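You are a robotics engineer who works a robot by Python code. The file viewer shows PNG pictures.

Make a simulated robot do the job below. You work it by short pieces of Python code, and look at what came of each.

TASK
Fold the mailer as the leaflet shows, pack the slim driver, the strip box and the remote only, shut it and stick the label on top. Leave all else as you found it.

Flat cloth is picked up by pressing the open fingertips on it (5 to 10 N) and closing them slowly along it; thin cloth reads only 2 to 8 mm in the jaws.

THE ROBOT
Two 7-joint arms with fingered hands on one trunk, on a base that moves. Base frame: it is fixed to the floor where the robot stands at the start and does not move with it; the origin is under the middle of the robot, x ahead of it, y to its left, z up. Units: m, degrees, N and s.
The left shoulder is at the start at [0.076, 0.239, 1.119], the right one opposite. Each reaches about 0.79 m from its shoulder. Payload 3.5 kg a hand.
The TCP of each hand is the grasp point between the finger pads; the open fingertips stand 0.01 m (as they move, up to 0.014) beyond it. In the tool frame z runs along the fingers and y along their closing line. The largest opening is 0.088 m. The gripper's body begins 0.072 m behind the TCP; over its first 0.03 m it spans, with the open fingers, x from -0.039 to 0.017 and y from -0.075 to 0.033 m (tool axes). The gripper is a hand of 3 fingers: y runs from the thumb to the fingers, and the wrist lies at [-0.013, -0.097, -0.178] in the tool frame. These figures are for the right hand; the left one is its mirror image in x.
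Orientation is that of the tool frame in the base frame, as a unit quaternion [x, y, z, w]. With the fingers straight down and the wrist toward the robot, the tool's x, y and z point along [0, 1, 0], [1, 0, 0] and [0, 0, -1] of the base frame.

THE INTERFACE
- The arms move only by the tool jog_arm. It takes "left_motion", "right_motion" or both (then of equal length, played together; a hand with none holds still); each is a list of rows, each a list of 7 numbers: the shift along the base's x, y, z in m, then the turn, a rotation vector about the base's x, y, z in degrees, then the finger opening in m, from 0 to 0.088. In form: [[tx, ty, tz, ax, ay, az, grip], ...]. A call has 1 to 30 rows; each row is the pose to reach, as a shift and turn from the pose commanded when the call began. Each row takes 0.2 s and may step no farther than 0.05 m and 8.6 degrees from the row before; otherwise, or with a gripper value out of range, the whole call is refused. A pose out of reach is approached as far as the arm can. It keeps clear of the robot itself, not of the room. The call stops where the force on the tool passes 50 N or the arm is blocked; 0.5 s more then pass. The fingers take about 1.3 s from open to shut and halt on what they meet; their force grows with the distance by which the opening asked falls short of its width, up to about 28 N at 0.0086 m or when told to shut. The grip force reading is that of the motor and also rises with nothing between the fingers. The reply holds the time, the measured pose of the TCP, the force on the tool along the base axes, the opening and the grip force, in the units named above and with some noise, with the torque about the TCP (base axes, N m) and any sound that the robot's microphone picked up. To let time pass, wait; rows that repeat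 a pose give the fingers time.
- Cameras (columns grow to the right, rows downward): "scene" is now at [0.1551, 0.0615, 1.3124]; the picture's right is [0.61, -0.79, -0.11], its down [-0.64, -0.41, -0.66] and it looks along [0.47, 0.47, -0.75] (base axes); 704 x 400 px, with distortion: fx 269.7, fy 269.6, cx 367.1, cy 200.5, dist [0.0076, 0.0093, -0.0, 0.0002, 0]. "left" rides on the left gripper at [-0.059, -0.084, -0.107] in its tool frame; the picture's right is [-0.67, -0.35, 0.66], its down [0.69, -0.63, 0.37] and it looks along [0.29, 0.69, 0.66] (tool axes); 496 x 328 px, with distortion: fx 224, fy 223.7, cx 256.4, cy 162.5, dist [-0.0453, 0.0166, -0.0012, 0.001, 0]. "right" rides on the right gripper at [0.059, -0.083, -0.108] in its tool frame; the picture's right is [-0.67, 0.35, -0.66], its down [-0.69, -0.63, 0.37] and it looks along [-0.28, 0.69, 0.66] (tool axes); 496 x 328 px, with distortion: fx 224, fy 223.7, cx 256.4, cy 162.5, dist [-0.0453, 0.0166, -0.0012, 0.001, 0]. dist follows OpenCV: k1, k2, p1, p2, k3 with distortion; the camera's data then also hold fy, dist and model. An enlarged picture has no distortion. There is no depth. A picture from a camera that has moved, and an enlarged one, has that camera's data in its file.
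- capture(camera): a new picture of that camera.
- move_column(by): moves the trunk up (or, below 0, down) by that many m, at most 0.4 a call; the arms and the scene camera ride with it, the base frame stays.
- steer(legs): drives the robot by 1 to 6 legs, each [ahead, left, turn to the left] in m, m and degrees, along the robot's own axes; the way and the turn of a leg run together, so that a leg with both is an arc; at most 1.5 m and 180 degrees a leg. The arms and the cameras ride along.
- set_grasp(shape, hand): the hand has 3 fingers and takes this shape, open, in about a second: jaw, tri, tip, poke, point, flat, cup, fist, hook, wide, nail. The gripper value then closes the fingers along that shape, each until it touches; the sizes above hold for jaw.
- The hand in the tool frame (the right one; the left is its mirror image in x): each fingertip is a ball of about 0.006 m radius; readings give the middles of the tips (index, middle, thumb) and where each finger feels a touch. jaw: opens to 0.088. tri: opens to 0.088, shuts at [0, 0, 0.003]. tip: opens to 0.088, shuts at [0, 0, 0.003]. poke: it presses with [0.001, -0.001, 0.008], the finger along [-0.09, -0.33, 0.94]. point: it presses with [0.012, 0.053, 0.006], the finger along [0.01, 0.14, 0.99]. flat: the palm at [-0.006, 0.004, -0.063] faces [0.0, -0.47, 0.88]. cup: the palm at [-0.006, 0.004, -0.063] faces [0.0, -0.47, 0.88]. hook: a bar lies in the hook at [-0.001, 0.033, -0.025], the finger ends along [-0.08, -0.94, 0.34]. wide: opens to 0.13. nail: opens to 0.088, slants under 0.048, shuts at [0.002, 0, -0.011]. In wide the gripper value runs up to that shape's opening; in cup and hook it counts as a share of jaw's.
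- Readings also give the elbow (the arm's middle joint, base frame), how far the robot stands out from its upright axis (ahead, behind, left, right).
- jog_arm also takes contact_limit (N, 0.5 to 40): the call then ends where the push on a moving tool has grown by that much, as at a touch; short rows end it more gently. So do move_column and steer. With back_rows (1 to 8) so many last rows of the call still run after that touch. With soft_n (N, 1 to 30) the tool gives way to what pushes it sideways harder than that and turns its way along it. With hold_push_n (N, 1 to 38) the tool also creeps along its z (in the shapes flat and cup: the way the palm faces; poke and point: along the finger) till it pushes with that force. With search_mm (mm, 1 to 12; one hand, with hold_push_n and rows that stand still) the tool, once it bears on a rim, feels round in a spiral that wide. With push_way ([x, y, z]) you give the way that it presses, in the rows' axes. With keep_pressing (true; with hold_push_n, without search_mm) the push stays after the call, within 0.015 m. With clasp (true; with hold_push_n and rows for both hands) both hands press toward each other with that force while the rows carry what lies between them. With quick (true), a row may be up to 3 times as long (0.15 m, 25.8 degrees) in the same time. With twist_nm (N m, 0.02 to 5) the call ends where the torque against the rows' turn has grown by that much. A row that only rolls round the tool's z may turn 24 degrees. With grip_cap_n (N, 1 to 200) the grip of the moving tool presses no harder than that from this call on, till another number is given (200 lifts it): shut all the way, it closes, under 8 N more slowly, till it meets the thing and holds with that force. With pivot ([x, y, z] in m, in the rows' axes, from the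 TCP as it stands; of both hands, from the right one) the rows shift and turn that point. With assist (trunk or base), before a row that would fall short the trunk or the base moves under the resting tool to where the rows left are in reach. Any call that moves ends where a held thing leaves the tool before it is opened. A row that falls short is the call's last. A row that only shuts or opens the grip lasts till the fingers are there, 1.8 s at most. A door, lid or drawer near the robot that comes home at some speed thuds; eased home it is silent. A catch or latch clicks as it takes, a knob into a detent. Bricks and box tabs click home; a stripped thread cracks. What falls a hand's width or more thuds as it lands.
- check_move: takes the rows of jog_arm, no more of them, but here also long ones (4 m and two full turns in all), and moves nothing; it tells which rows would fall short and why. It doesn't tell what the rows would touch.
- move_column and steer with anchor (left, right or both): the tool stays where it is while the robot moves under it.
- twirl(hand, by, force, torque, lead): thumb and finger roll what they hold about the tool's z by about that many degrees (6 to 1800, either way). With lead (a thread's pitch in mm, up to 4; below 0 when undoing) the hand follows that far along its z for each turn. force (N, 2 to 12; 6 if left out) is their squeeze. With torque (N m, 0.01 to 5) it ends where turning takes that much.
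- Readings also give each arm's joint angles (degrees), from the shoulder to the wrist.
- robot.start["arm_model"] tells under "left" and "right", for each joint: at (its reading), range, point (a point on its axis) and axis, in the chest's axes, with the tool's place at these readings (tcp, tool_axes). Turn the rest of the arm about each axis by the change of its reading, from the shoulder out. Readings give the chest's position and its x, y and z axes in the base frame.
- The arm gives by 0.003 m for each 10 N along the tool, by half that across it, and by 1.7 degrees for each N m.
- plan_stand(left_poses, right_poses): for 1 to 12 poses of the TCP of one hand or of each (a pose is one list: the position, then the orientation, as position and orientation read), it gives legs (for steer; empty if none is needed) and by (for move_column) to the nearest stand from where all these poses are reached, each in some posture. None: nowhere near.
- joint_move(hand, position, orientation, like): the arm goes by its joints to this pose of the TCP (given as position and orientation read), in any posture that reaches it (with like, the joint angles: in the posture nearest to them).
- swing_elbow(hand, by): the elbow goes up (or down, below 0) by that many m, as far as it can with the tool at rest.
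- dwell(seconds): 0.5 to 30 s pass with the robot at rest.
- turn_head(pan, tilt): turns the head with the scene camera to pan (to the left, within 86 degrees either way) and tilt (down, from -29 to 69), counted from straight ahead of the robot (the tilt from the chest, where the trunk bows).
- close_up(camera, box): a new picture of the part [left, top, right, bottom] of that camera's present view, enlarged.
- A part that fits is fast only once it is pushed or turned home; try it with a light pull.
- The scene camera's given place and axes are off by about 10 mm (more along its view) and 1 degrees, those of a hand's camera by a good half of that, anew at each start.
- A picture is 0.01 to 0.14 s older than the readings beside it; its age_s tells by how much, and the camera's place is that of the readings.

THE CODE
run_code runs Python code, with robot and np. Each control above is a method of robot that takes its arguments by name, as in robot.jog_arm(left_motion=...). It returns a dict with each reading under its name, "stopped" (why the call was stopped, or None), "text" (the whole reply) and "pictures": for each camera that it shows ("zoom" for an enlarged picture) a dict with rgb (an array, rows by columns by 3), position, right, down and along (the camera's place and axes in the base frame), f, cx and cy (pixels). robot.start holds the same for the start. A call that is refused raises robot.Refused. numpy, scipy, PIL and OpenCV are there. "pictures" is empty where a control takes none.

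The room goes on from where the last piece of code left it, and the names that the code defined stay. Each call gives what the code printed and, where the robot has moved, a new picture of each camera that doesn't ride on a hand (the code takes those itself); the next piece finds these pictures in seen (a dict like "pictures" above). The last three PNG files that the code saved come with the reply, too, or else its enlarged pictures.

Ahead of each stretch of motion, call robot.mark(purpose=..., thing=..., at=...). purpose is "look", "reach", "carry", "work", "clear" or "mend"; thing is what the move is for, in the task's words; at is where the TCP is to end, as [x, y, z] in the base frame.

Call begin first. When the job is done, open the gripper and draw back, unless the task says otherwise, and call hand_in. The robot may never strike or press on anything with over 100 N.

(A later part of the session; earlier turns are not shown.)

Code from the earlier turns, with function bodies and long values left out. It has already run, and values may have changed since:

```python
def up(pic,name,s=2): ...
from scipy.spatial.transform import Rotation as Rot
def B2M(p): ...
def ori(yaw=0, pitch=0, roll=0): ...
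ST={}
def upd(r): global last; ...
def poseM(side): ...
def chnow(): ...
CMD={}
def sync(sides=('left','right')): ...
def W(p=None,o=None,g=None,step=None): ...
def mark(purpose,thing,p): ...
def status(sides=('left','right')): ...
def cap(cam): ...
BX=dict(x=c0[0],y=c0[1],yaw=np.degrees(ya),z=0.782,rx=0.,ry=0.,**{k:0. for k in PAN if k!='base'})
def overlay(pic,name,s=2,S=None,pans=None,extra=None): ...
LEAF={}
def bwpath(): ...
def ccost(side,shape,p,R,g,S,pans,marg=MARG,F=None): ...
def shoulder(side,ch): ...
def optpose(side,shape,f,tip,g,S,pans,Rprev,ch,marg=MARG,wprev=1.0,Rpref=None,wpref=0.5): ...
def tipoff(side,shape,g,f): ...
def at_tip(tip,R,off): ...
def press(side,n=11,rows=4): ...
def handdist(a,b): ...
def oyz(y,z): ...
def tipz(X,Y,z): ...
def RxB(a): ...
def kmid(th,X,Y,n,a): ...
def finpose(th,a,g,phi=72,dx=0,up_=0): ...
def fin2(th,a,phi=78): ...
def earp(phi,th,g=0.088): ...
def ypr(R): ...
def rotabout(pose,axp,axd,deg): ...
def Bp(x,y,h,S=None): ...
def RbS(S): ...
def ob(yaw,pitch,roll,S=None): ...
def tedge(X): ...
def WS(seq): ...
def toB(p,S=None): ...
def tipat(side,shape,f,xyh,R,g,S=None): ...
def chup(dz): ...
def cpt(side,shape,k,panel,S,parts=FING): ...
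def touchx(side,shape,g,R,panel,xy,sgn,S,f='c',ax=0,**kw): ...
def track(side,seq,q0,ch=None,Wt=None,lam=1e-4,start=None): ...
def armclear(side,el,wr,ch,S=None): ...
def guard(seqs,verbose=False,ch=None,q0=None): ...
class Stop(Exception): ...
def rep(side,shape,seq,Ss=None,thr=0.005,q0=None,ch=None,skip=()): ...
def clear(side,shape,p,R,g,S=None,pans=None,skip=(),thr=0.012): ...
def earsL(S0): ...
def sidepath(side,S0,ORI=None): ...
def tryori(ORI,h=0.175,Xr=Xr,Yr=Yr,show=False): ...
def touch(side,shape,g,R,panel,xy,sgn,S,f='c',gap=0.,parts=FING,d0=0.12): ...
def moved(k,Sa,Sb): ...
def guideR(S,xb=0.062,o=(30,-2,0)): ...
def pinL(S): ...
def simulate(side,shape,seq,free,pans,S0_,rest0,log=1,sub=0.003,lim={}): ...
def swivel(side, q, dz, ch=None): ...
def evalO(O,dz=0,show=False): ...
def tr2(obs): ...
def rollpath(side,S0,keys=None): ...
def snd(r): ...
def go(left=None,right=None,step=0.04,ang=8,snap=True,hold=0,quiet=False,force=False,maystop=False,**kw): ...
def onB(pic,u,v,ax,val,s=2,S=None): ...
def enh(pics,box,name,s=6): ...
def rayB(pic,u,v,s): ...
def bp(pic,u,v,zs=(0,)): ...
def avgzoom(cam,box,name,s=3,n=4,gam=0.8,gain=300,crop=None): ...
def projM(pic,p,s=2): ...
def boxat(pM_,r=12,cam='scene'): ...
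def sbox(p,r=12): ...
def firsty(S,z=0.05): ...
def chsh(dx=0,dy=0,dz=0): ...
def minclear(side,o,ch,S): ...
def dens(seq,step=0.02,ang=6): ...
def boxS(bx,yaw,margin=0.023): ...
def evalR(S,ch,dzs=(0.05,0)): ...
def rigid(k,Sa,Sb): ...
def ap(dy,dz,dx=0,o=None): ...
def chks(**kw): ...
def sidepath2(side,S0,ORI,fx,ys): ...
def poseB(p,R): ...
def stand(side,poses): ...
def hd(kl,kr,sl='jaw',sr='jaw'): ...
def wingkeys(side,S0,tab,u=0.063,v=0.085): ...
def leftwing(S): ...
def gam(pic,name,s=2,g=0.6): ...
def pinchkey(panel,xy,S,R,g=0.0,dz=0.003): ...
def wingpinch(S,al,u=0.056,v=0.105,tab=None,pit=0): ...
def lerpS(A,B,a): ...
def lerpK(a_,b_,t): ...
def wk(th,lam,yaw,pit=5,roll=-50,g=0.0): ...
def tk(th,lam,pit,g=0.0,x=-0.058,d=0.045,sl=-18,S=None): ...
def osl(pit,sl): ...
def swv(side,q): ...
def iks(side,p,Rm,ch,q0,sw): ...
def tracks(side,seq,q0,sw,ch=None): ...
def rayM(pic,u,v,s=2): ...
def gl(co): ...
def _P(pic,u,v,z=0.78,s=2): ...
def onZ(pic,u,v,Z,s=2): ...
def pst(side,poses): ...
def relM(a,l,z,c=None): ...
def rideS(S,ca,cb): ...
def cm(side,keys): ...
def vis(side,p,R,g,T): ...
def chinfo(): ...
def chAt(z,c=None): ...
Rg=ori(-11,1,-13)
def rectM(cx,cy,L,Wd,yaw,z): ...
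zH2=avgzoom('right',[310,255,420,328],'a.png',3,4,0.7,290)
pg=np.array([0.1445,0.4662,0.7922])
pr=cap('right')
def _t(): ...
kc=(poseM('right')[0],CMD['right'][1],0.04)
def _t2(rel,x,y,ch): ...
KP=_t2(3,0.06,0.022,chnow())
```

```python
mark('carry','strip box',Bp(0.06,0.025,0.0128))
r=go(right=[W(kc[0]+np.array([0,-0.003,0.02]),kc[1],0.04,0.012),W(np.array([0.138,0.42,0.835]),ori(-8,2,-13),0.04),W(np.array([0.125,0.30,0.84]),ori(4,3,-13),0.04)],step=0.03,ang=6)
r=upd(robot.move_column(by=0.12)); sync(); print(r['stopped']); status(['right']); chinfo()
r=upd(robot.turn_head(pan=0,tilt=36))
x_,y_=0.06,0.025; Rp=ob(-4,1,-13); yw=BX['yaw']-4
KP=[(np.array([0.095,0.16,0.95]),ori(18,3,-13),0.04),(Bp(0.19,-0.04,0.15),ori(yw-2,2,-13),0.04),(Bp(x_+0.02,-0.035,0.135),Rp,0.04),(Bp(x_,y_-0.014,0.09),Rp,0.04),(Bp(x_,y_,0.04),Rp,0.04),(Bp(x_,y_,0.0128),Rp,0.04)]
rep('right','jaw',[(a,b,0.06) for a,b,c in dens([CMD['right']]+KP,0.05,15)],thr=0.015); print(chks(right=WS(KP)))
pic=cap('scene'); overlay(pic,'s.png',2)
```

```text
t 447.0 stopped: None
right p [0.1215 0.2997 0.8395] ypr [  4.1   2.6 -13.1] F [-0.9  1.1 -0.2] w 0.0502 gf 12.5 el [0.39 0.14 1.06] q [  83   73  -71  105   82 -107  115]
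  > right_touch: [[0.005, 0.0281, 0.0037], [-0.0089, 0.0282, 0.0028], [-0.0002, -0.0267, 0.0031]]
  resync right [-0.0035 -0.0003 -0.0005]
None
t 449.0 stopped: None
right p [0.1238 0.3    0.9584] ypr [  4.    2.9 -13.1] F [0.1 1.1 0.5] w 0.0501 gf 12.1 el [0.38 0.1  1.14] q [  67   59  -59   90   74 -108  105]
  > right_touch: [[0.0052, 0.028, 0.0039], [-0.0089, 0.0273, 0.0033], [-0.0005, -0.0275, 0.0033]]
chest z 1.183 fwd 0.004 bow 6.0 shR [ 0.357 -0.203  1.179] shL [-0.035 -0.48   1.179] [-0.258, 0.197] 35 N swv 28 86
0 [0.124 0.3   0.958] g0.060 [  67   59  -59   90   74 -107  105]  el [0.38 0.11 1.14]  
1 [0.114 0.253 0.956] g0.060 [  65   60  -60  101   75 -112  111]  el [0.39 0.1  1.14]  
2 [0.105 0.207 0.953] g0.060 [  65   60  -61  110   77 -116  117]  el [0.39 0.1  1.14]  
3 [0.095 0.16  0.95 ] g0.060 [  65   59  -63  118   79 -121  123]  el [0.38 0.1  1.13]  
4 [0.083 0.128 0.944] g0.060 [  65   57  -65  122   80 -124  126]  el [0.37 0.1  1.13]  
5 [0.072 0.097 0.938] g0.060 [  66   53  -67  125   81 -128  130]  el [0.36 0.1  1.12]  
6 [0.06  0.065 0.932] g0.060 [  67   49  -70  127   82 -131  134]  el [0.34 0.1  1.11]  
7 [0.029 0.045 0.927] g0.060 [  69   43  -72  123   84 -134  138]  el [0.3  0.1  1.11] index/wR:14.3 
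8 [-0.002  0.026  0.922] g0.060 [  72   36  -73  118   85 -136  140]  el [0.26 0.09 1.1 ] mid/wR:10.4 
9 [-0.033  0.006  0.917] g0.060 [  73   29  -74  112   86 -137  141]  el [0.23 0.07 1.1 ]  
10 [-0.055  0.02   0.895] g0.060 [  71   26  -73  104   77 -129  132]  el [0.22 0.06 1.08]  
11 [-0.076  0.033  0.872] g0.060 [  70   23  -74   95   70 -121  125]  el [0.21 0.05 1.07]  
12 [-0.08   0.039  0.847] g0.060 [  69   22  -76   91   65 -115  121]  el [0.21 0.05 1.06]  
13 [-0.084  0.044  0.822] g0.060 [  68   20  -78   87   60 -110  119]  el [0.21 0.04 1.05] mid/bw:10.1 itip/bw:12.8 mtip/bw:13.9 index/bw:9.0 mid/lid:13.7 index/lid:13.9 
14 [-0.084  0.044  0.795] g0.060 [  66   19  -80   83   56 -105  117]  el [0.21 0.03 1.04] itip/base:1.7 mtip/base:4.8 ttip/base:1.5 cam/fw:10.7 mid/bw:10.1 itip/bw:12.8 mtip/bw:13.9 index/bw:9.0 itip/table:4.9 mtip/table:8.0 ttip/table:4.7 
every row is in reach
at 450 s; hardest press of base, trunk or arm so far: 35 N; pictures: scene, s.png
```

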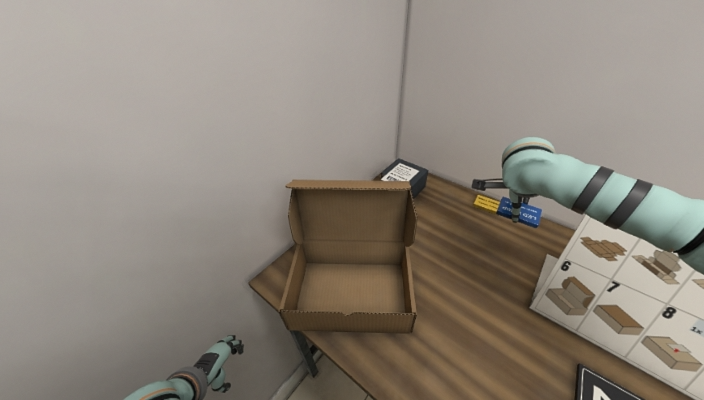

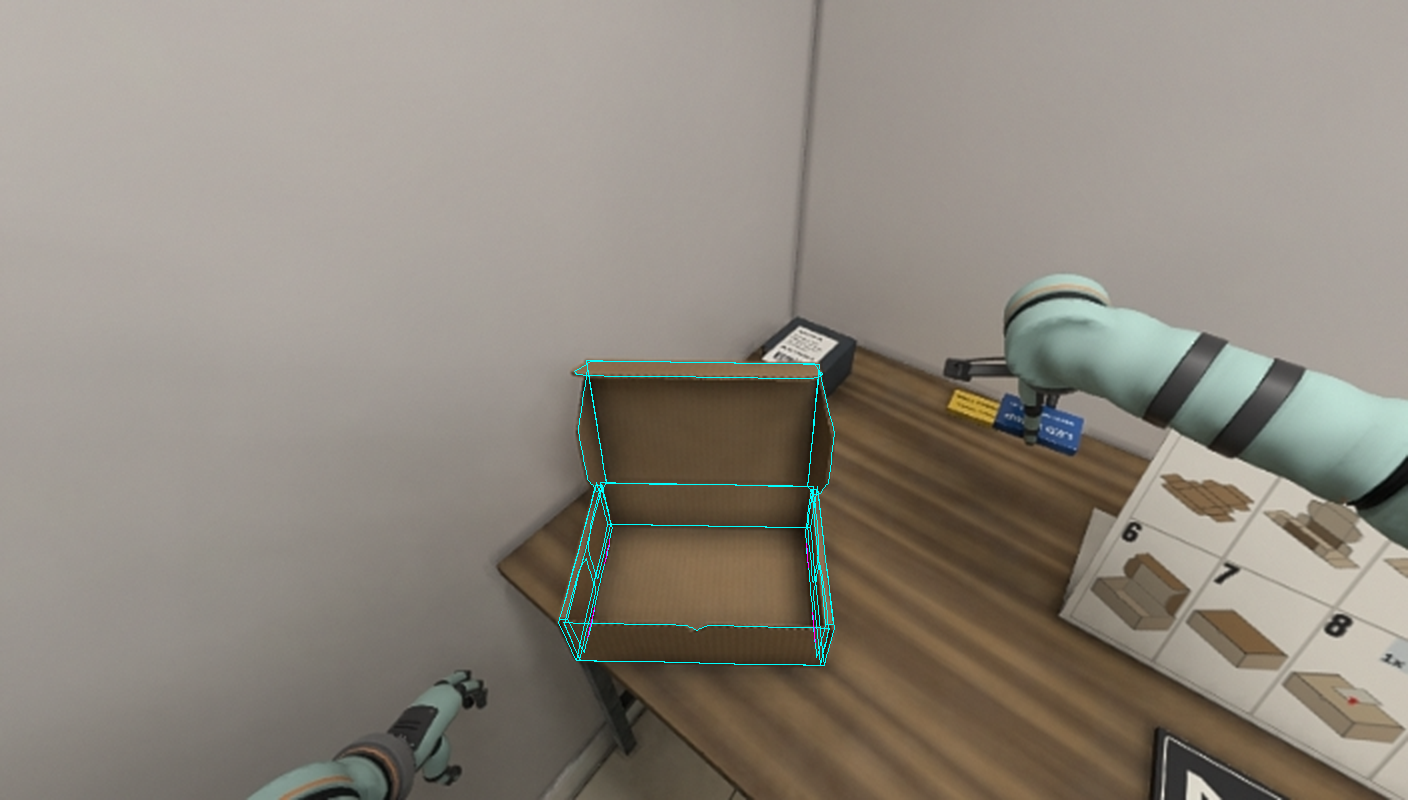

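```python
KP[1]=(Bp(0.19,-0.05,0.15),KP[1][1],0.04); KP[2]=(Bp(x_+0.02,-0.042,0.135),Rp,0.04)
r=go(right=WS(KP[:4])+[W(*KP[4],0.025)],step=0.035,ang=7)
r=go(right=[W(KP[5][0]+np.array([0,0,-0.002]),Rp,0.04,0.007)],contact_limit=3,maystop=True)
zw=avgzoom('scene',[270,170,440,345],'zw.png',2,2,0.7,300); pr=cap('right'); overlay(pr,'or.png',2)
```

```text
t 455.1 stopped: None
right p [-0.083   0.0462  0.8247] ypr [ 30.8   1.  -13.1] F [-1.5 -0.1 -0.4] w 0.0499 gf 11.7 el [0.21 0.04 1.05] q [  67   21  -76   89   61 -111  119]
  > right_touch: [[0.0052, 0.0281, 0.003], [-0.0089, 0.028, 0.0023], [-0.0003, -0.0277, 0.003]]
  resync right [0.0009 0.0018 0.0025]
t 457.2 stopped: stopped in row 5 (right hand): the force on the tool changed by as much as was asked; the commanded pose now lies on the row's line, as far along as the tool got
right p [-0.0857  0.043   0.7937] ypr [ 30.8   1.  -13.1] F [-0.3  0.7  0.5] w 0.0501 gf 12.0 el [0.21 0.03 1.04] q [  65   19  -78   84   56 -106  117]
  > right_touch: [[0.0051, 0.0285, 0.0029], [-0.0096, 0.0279, 0.0027], [-0.001, -0.0281, 0.003]]
at 457 s; hardest press of base, trunk or arm so far: 35 N; pictures: scene, zw.png, or.png
```

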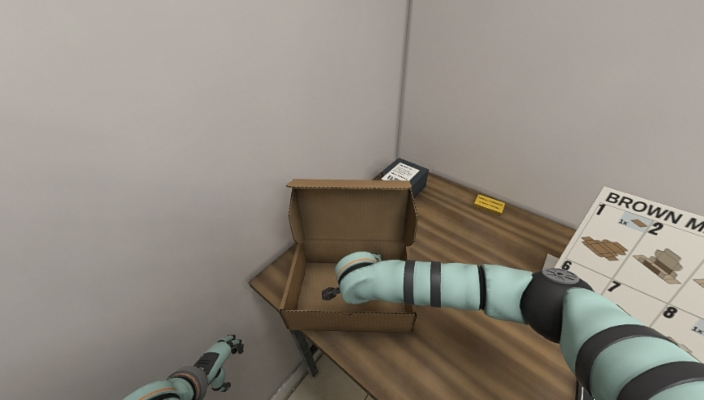

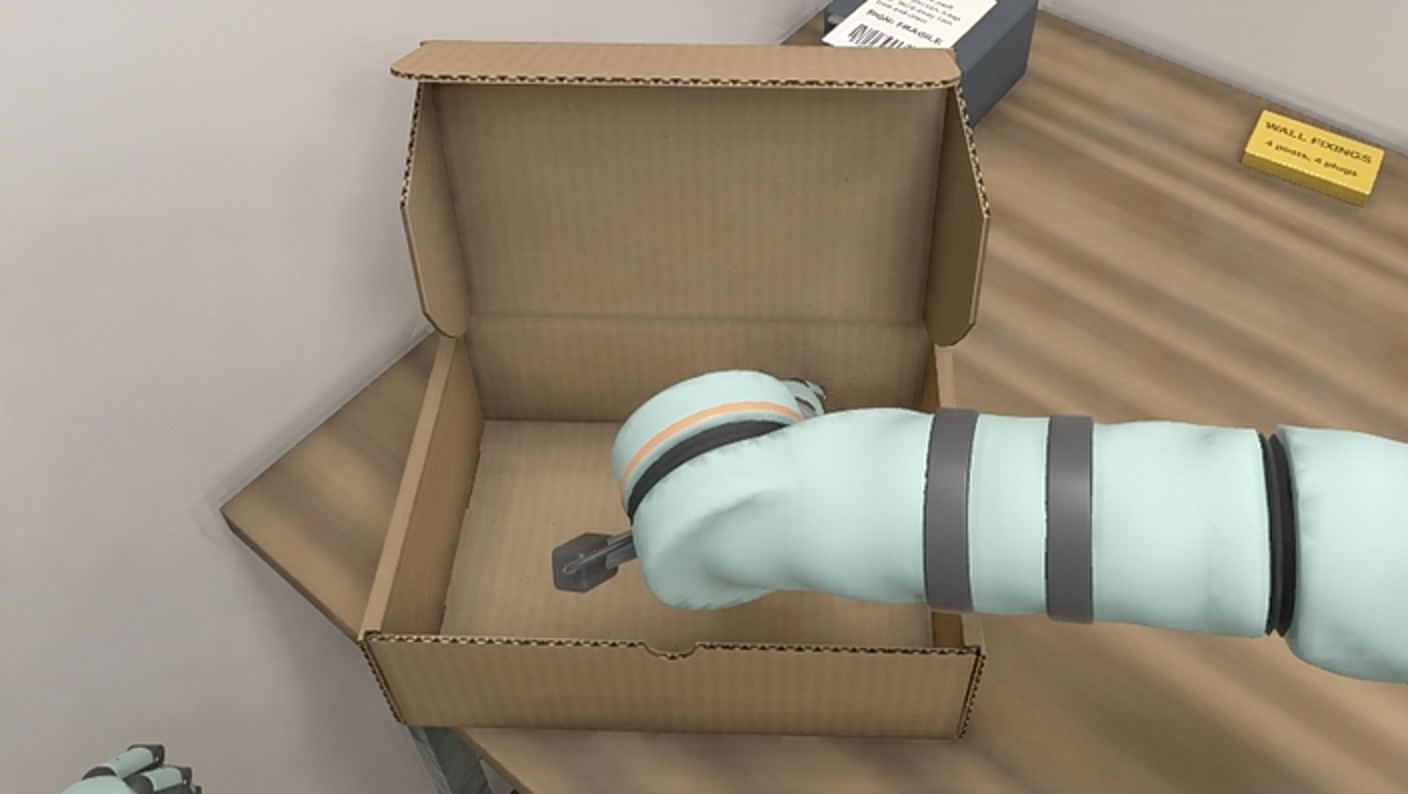

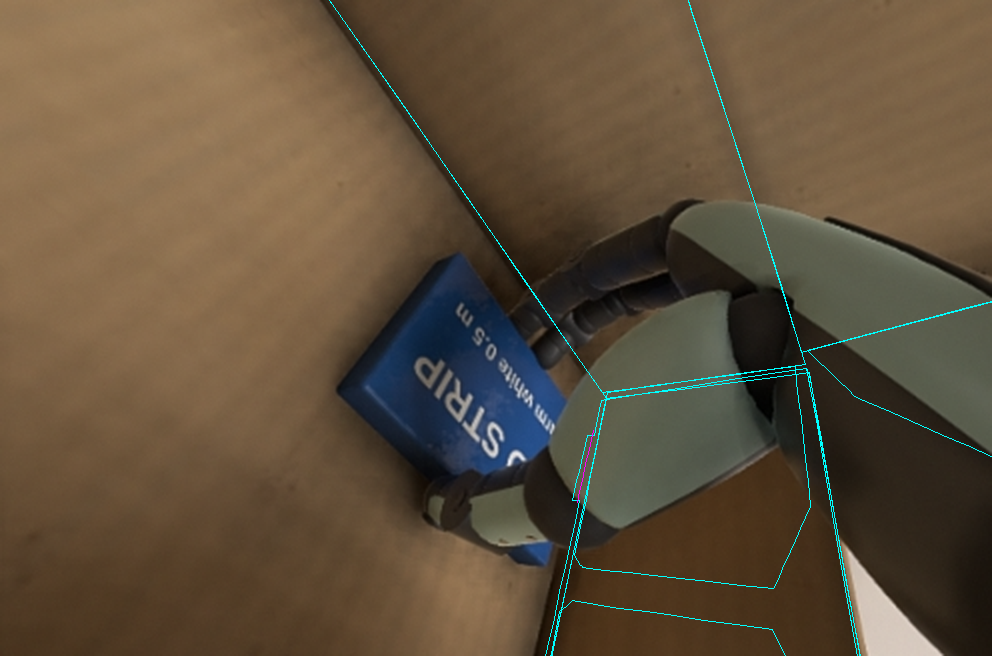

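```python
pic=cap('scene'); up(pic,'s.png',2)
def leafF(L=None):
    L=L or LEAF; ex_=np.array([np.cos(np.radians(-1.5)),np.sin(np.radians(-1.5)),0]); ey_=L['TL']-L['BL']; ey_=ey_-ex_*(ey_@ex_); ey_/=np.linalg.norm(ey_); return ex_,ey_,np.cross(ex_,ey_)
exL,eyL,enL=leafF(); print(exL,eyL,enL)
def lk(s,d,lead,sl,g=0.0,dx=0):
    R=ori(-1.5,-27.7+lead,0)@Rot.from_euler('y',sl,degrees=True).as_matrix()
    return (LEAF['TL']+exL*(s+dx)-eyL*d-R@np.array([0,0,0.003]),R,g)
def _t():
    for z in (1.183,1.28):
        ch=chAt(z)
        for lead,sl in ((20,0),(20,25),(20,40)):
            s=''
            for dx in (0,-0.35):
                k=lk(0.21,0.03,lead,sl,dx=dx); o=iks('right',k[0],k[1],ch,np.array([70,50,-56,90,70,-110,110.]),85); s+=' %s e%.3f'%(o[0].round(),o[2])
            print(z,lead,sl,s)
_t()
```

```text
[ 0.9997 -0.0262  0.    ] [0.0122 0.4649 0.8853] [-0.0232 -0.885   0.4651]
1.183 20 0  [ 187.  129. -176.   83.   92.  -82.   57.] e0.000 [  78.   57.  -59.   69.   90. -100.   96.] e0.000
1.183 20 25  [ 170.  132. -162.   78.  111.  -66.   44.] e0.000 [ 67.  68. -53.  82.  87. -73.  98.] e0.000
1.183 20 40  [ 166.  134. -160.   73.  -84.   59.  182.] e0.000 [ 58.  72. -48.  86.  82. -55.  99.] e0.000
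1.28 20 0  [ 16.  80. -16.  77.  85. -74.  57.] e0.000 [ 68.  43. -60.  51.  77. -84.  85.] e0.000
1.28 20 25  [  4.  79.  -6.  71. 106. -57.  41.] e0.000 [ 57.  55. -56.  66.  77. -60.  89.] e0.000
1.28 20 40  [  1.  77.  -5.  65. -81.  51. 180.] e0.000 [ 50.  58. -52.  70.  75. -43.  89.] e0.000
at 457 s; hardest press of base, trunk or arm so far: 35 N; pictures: s.png
```

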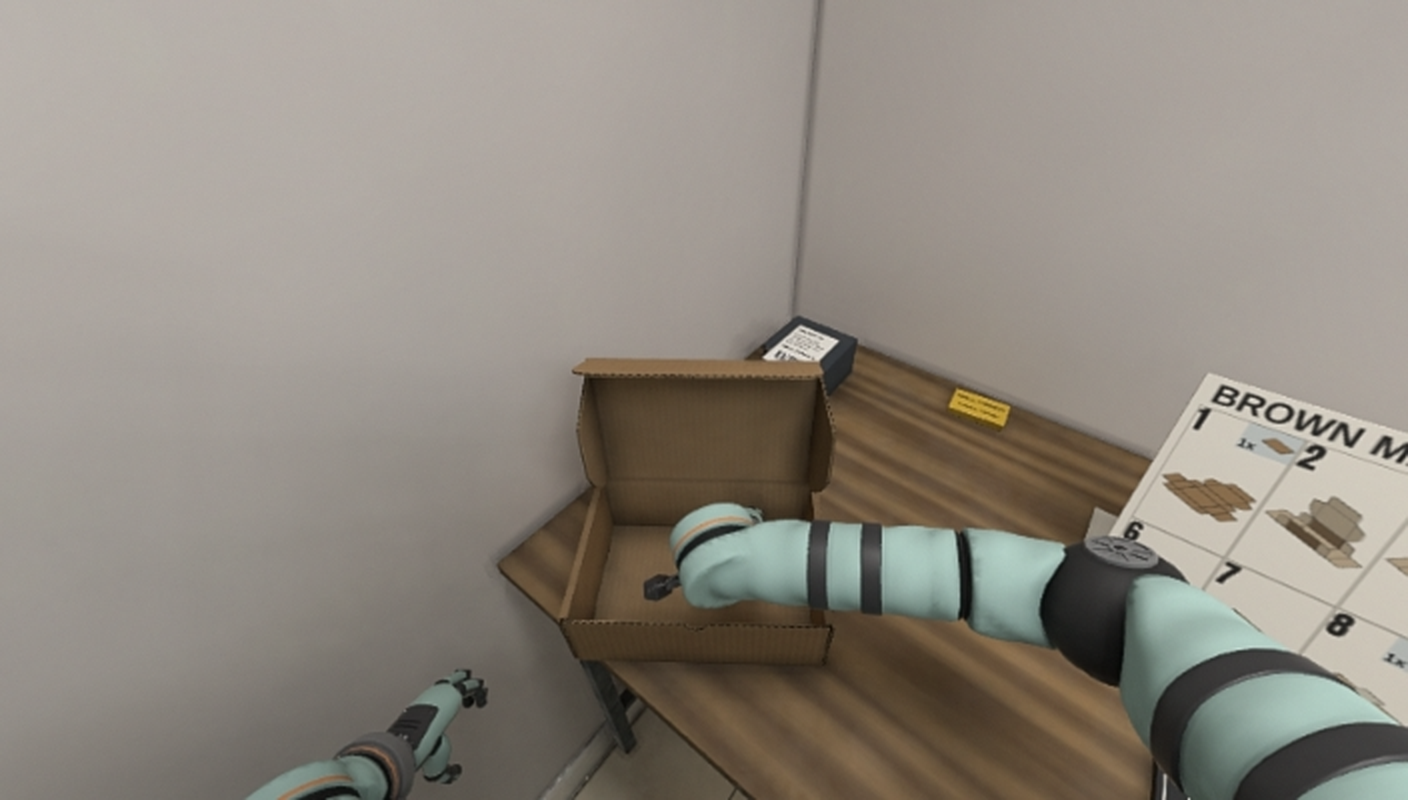

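```python
kc=CMD['right']
kl=lk(0.205,0.03,17,8,0.04)
KO=[(kc[0]+np.array([0,0,0.004]),kc[1],0.064),(Bp(x_,y_-0.002,0.045),Rp,0.064),(Bp(x_,y_-0.02,0.095),Rp,0.06),(Bp(x_+0.03,-0.045,0.135),Rp,0.055),(np.array([0.10,0.05,0.98]),ori(24,2,-8),0.05),(np.array([0.27,0.21,1.07]),ori(10,-4,0),0.045),(kl[0]+np.array([-0.03,-0.02,0.07]),kl[1],0.045),(kl[0]+eyL*0.052,kl[1],0.045)]
D_=dens([kc]+KO+[kl]+[lk(0.205,0.03,17,8,0.0,dx=-d) for d in (0.1,0.2,0.35)],0.05,15)
rep('right','jaw',D_,thr=0.012); print(chks(right=WS(KO+[kl])))
```

```text
0 [-0.086  0.043  0.794] g0.040 [  65   18  -78   83   56 -106  117]  el [0.21 0.03 1.04] itip/base:0.2 mtip/base:3.4 ttip/base:0.3 cam/fw:9.3 itip/table:3.4 mtip/table:6.6 ttip/table:3.5 
1 [-0.086  0.043  0.798] g0.064 [  65   19  -78   83   56 -106  117]  el [0.21 0.03 1.04] itip/base:4.4 mtip/base:7.6 ttip/base:4.1 mid/bw:9.2 itip/bw:11.3 index/bw:8.2 itip/table:7.6 mtip/table:10.8 ttip/table:7.3 
2 [-0.083  0.043  0.827] g0.064 [  67   21  -76   88   61 -112  119]  el [0.21 0.04 1.05] mid/bw:11.2 index/bw:10.1 
3 [-0.078  0.035  0.852] g0.062 [  67   22  -74   93   65 -119  122]  el [0.21 0.05 1.05]  
4 [-0.072  0.028  0.877] g0.060 [  69   23  -72   98   71 -125  126]  el [0.21 0.05 1.06]  
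5 [-0.046  0.016  0.897] g0.057 [  68   26  -71  107   78 -134  134]  el [0.23 0.06 1.07]  
6 [-0.019  0.004  0.917] g0.055 [  70   30  -71  115   88 -143  144]  el [0.24 0.07 1.08]  
7 [0.02  0.019 0.938] g0.053 [  70   39  -70  125   92 -144  148]  el [0.28 0.09 1.1 ]  
8 [0.06  0.035 0.959] g0.052 [  69   48  -67  133   95 -143  150]  el [0.32 0.1  1.12]  
9 [0.1  0.05 0.98] g0.050 [  67   58  -61  139   97 -140  148]  el [0.37 0.11 1.14]  
10 [0.128 0.077 0.995] g0.049 [  62   66  -53  140   96 -133  138]  el [0.42 0.1  1.14]  
11 [0.157 0.103 1.01 ] g0.048 [  56   74  -44  139   95 -125  129]  el [0.46 0.09 1.16]  
12 [0.185 0.13  1.025] g0.048 [  51   81  -36  137   95 -116  119]  el [0.5  0.07 1.18]  
13 [0.213 0.157 1.04 ] g0.047 [  45   89  -29  133   96 -106  110]  el [0.53 0.05 1.2 ]  
14 [0.242 0.183 1.055] g0.046 [ 39  96 -24 128  98 -97 101]  el [0.55 0.03 1.22]  
15 [0.27 0.21 1.07] g0.045 [ 34 102 -20 122 101 -89  92]  el [0.56 0.01 1.25]  
16 [0.305 0.235 1.076] g0.045 [ 28 111 -20 115 104 -75  82]  el [ 0.57 -0.01  1.29]  
17 [0.34  0.259 1.081] g0.045 [ 26 116 -24 107 111 -67  72]  el [ 0.56 -0.02  1.31]  
18 [0.375 0.284 1.087] g0.045 [ 27 116 -28  98 118 -66  63]  el [ 0.57 -0.02  1.31]  
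19 [0.41  0.309 1.093] g0.045 [ 27 114 -28  88 123 -70  57]  el [ 0.57 -0.02  1.29]  
20 [0.426 0.331 1.081] g0.045 [ 29 107 -27  81 121 -74  54]  el [ 0.57 -0.    1.27]  
21 [0.441 0.353 1.069] g0.045 [ 32 101 -26  73 118 -77  50]  el [0.56 0.02 1.24]  
22 [0.441 0.341 1.046] g0.042 [ 25 105 -27  78 119 -69  50]  el [0.57 0.   1.25] ttip/LEAF:10.8 
23 [0.44  0.329 1.023] g0.040 [ 20 107 -29  82 119 -60  49]  el [ 0.57 -0.    1.26] ttip/LEAF:9.7 
24 [0.39  0.33  1.023] g0.020 [ 28 100 -28  86 109 -70  62]  el [0.56 0.01 1.23] itip/LEAF:10.1 mtip/LEAF:11.1 ttip/LEAF:1.7 
25 [0.34  0.332 1.023] g0.000 [ 37  93 -29  88 103 -79  72]  el [0.55 0.04 1.21] mid/LEAF:7.5 itip/LEAF:-1.0 thumb/LEAF:7.7 mtip/LEAF:-0.0 ttip/LEAF:-6.4 index/LEAF:6.4 
26 [0.29  0.333 1.023] g0.000 [ 46  86 -32  88  99 -87  80]  el [0.52 0.06 1.19] mid/LEAF:5.9 itip/LEAF:-2.6 thumb/LEAF:9.3 mtip/LEAF:-1.6 ttip/LEAF:-4.8 index/LEAF:4.9 
27 [0.241 0.334 1.023] g0.000 [ 53  79 -36  86  96 -93  86]  el [0.49 0.08 1.17] mid/LEAF:4.4 itip/LEAF:-3.0 thumb/LEAF:10.8 mtip/LEAF:-3.2 ttip/LEAF:-3.2 index/LEAF:3.5 
28 [0.191 0.335 1.023] g0.000 [ 60  71 -39  83  94 -97  91]  el [0.45 0.09 1.16]  
29 [0.141 0.337 1.023] g0.000 [  66   64  -42   78   91 -100   94]  el [0.4  0.1  1.16]  
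30 [0.091 0.338 1.023] g0.000 [  71   56  -44   70   88 -101   95]  el [0.36 0.11 1.16]  
every row is in reach
at 457 s; hardest press of base, trunk or arm so far: 35 N; pictures: scene
```

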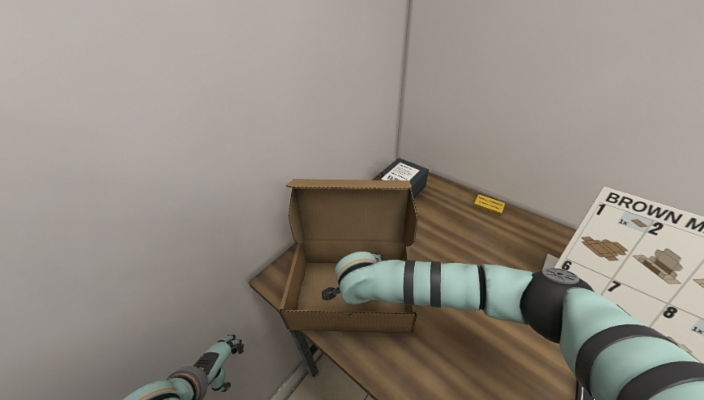

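```python
mark('clear','strip box',KO[3][0])
r=go(right=[W(kc[0]+np.array([0,0,0.001]),kc[1],0.064)],hold=1,quiet=True,grip_cap_n=200)
KO[4]=(np.array([0.075,0.075,0.97]),ori(26,2,-8),0.05); KO[5]=(np.array([0.23,0.24,1.08]),ori(12,-4,0),0.045)
r=go(right=WS(KO[1:4]),step=0.03,ang=7,quiet=True)
mark('reach','leaflet',kl[0])
r=go(right=WS(KO[4:]),step=0.04,ang=7)
zw=avgzoom('scene',[270,170,440,345],'zw.png',2,2,0.7,300)
r=upd(robot.turn_head(pan=-38,tilt=28))
pic=cap('scene'); pr=cap('right')
LP=lambda L=LEAF:[L['TL']+exL*s for s in np.linspace(0,0.42,15)]
overlay(pic,'s.png',2,extra=LP()); overlay(pr,'or.png',2,extra=LP())
```

```text
t 465.2 stopped: None
right p [0.44   0.3527 1.0697] ypr [ -3.  -10.7   7.9] F [ 0.  -0.2  0. ] w 0.0451 gf 0.0 el [0.56 0.01 1.23] q [ 28  99 -19  73 116 -80  52]
at 467 s; hardest press of base, trunk or arm so far: 35 N; pictures: scene, zw.png, s.png, or.png
```

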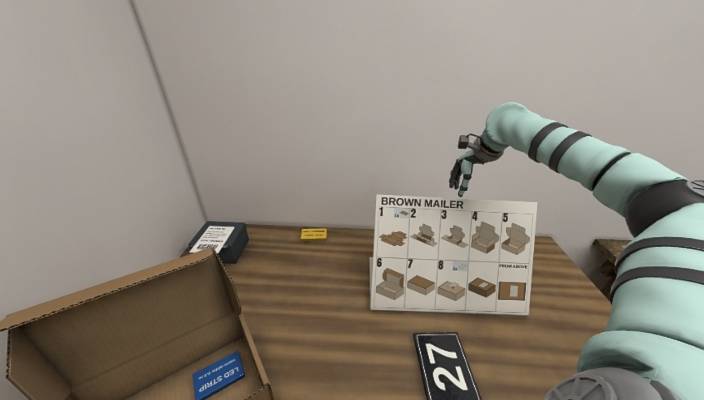

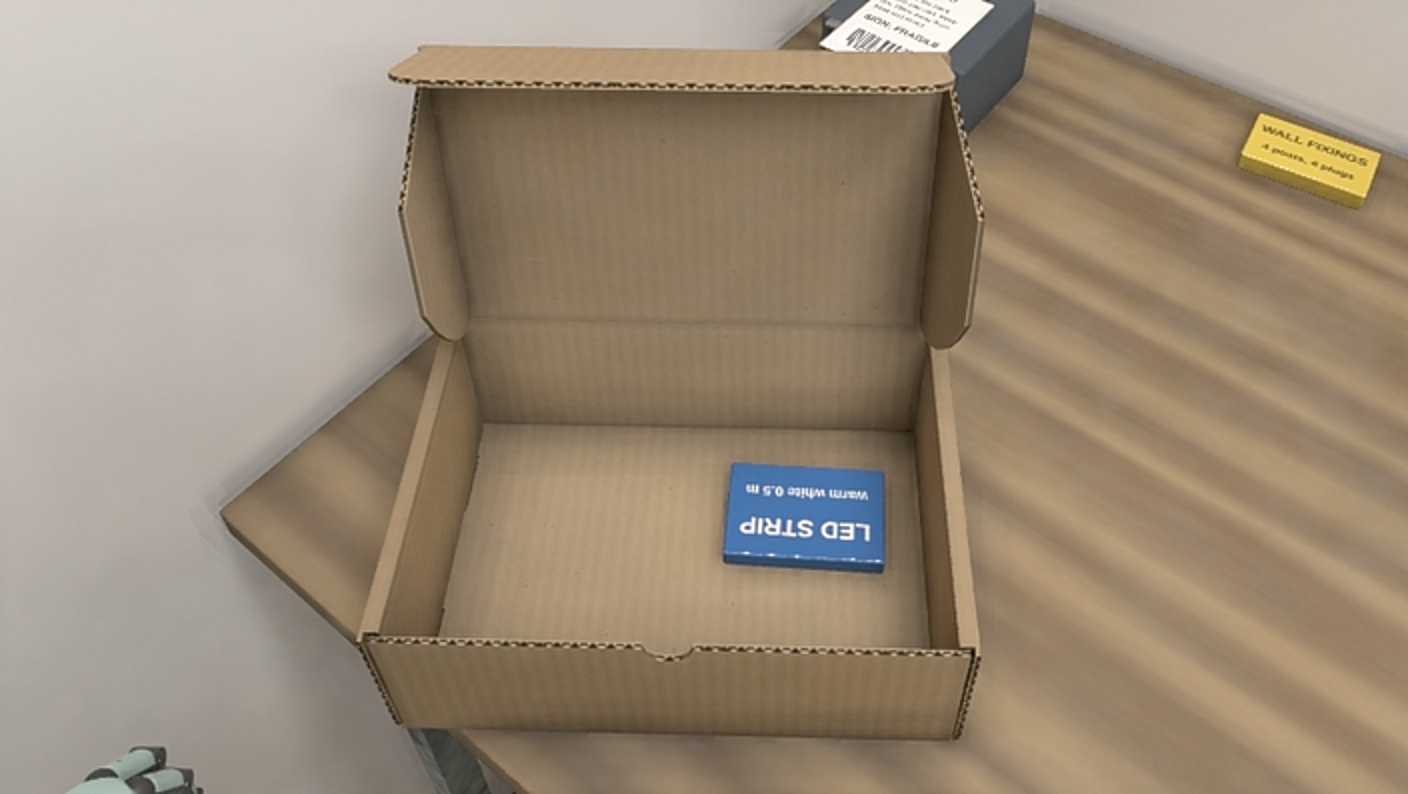

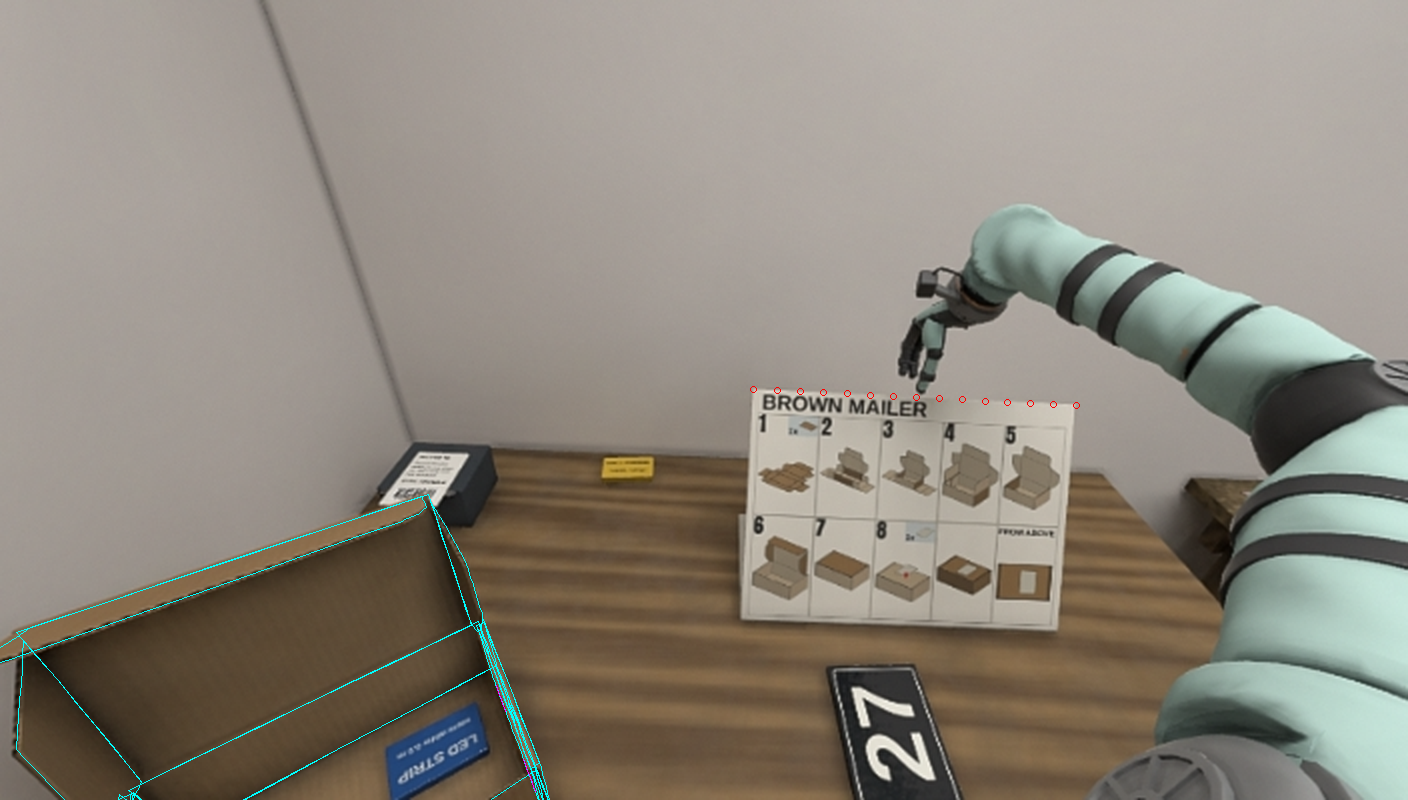

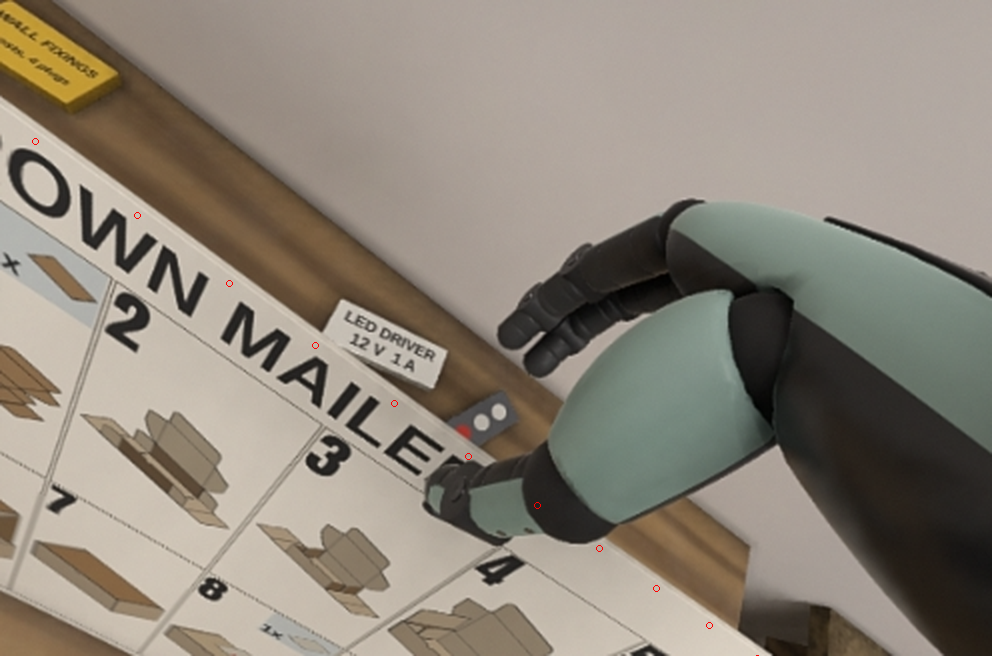

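```python
zD=avgzoom('right',[150,135,275,235],'a.png',3,5,0.7,280)
zLf=avgzoom('scene',[350,180,560,330],'b.png',2,2,0.8,280)
```

```text
at 467 s; hardest press of base, trunk or arm so far: 35 N; pictures: a.png, b.png
```

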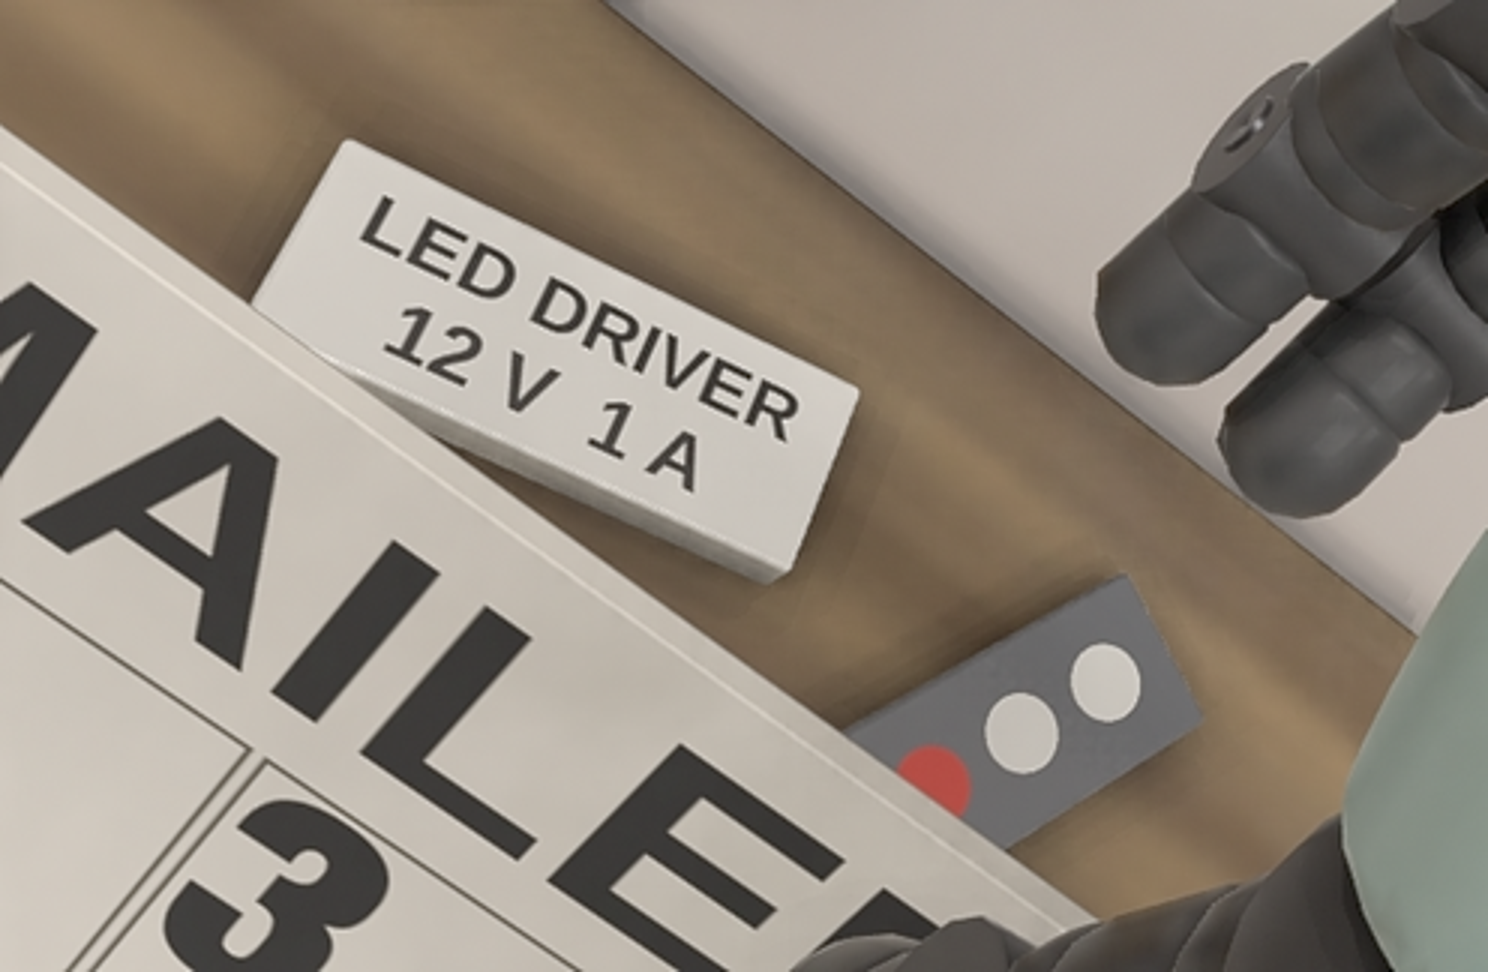

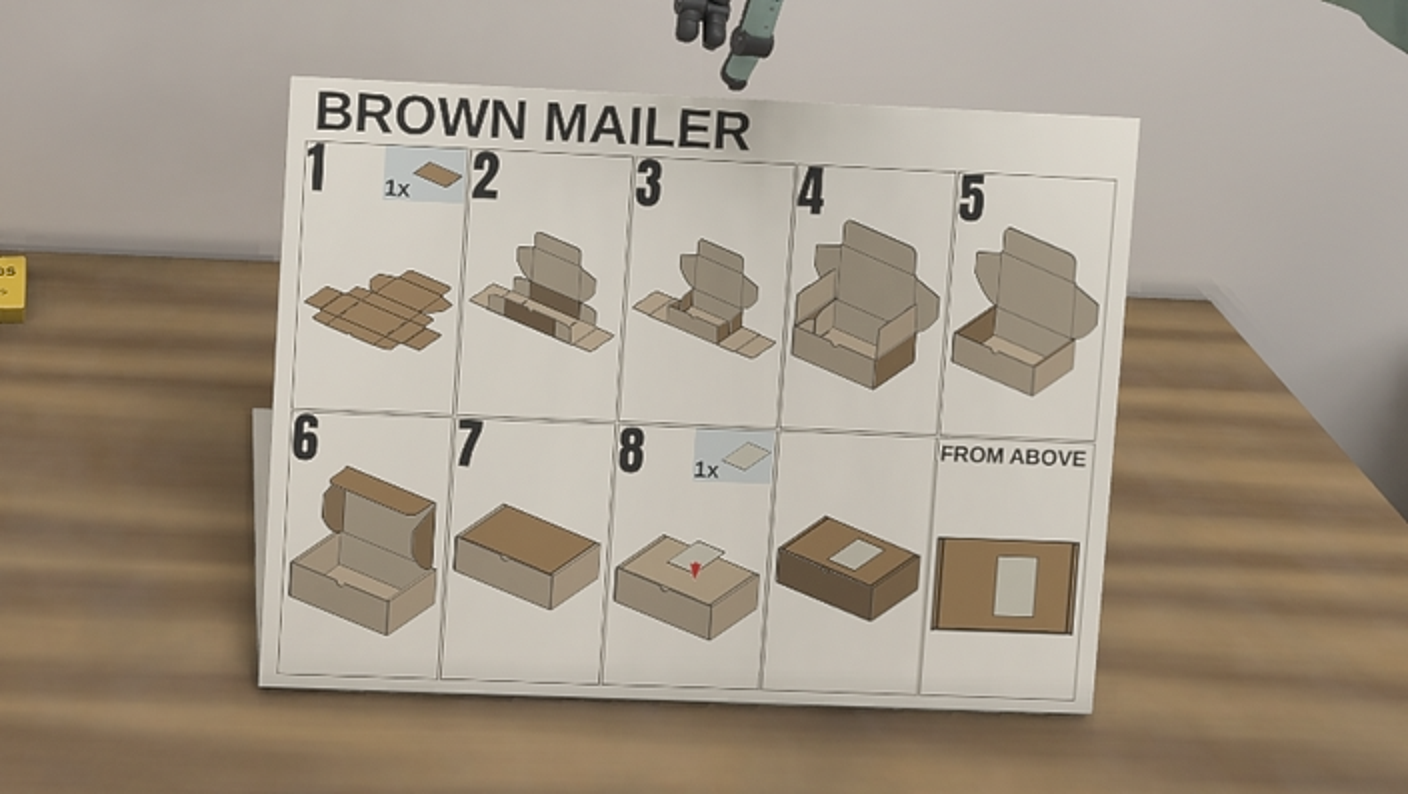

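```python
def _t():
    f=lambda u,v,z:onZ(zD,u,v,z,3).round(4)[:2]
    print('driver',f(347,137,0.793),f(861,391,0.793),f(792,570,0.793),'bot',f(771,584,0.78),f(252,300,0.793))
    print('remote',f(1128,573,0.789),f(1205,716,0.789),f(845,731,0.789),f(1008,846,0.789),'btn',f(1105,682,0.789),f(1021,733,0.789),f(933,785,0.789))
    print('back',f(605,0,0.78),f(1417,635,0.78))
    print('leaf bottom',onZ(zLf,259,688,0.78).round(4),onZ(zLf,1092,715,0.78).round(4),'top',onZ(zLf,291,76,1.047).round(4),onZ(zLf,1140,119,1.047).round(4),'foot',onZ(zLf,253,408,0.785).round(4))
    print('edge',[onZ(zD,u,v,1.047,3).round(4) for u,v in ((0,162),(600,590),(1067,930),(0,125),(1100,920))])
_t()
zFA=avgzoom('scene',[484,272,524,302],'a.png',2,4,0.9,270)
```

```text
driver [0.3521 0.4695] [0.4595 0.4898] [0.4673 0.4503] bot [0.4675 0.4503] [0.3586 0.4336]
remote [0.5294 0.4942] [0.5595 0.4779] [0.4937 0.4314] [0.534  0.4309] btn [0.5361 0.471 ] [0.5253 0.4515] [0.5145 0.4324]
back [0.3709 0.534 ] [0.6018 0.5295]
leaf bottom [0.2321 0.202  0.78  ] [0.656  0.1911 0.78  ] top [0.2349 0.3466 1.047 ] [0.6534 0.336  1.047 ] foot [0.2366 0.3896 0.785 ]
edge [array([0.368 , 0.3465, 1.047 ]), array([0.4131, 0.3456, 1.047 ]), array([0.4531, 0.3444, 1.047 ]), array([0.3665, 0.3484, 1.047 ]), array([0.455 , 0.3463, 1.047 ])]
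at 467 s; hardest press of base, trunk or arm so far: 35 N; pictures: a.png
```

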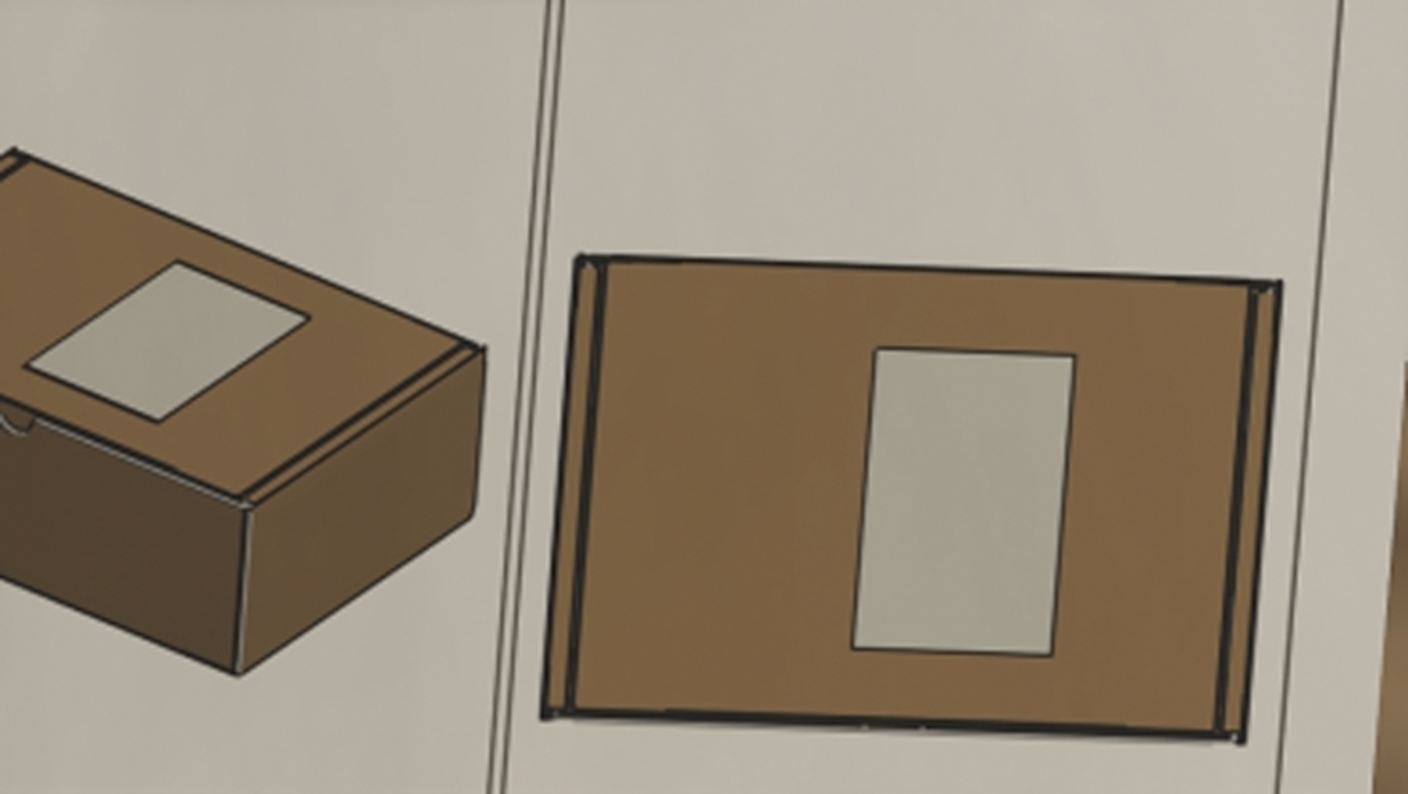

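```python
LEAF0={k:v.copy() for k,v in LEAF.items()}
kl=lk(0.208,0.03,17,8,0.04); kl=(kl[0]+np.array([0,0.003,0]),kl[1],0.04)
r=go(right=[W(kl[0],kl[1],0.03,0.018)],quiet=True)
r=go(right=[W(kl[0],kl[1],0.0)],hold=3,grip_cap_n=200)
mark('carry','leaflet',kl[0]+np.array([-0.35,0.009,0]))
r=go(right=[W(kl[0]+np.array([0,0,0.005]),kl[1],0.0,0.002)],contact_limit=8,maystop=True)
print(ST['right_force'],ST['right_moment'])
zLg=avgzoom('scene',[350,180,560,330],'b.png',2,2,0.8,280); pr=cap('right'); up(pr,'r.png',2)
```

```text
t 470.5 stopped: None
right p [0.4429 0.3329 1.0238] ypr [ -3.  -10.8   8. ] F [-0.2 -0.8 -1.2] w 0.0056 gf 27.9 el [ 0.57 -0.    1.25] q [ 12 105 -18  80 118 -63  49]
  > right_touch: [[0.003, 0.0021, 0.0], [-0.0077, 0.0016, 0.0024], [-0.0004, 0.0002, 0.0008]]
t 471.5 stopped: None
right p [0.4441 0.3318 1.0297] ypr [ -2.9 -10.6   8. ] F [ 0.3 -0.1 -2.8] w 0.0056 gf 28.3 el [ 0.57 -0.01  1.26] q [ 11 106 -18  81 119 -63  49]
  > right_touch: [[0.0036, 0.0019, -0.0005], [-0.0083, 0.0028, 0.0022], [-0.0002, -0.0003, 0.0006]]
[0.0, -0.3, -2.8] [-0.01, 0.02, 0.04]
at 472 s; hardest press of base, trunk or arm so far: 35 N; pictures: scene, b.png, r.png
```

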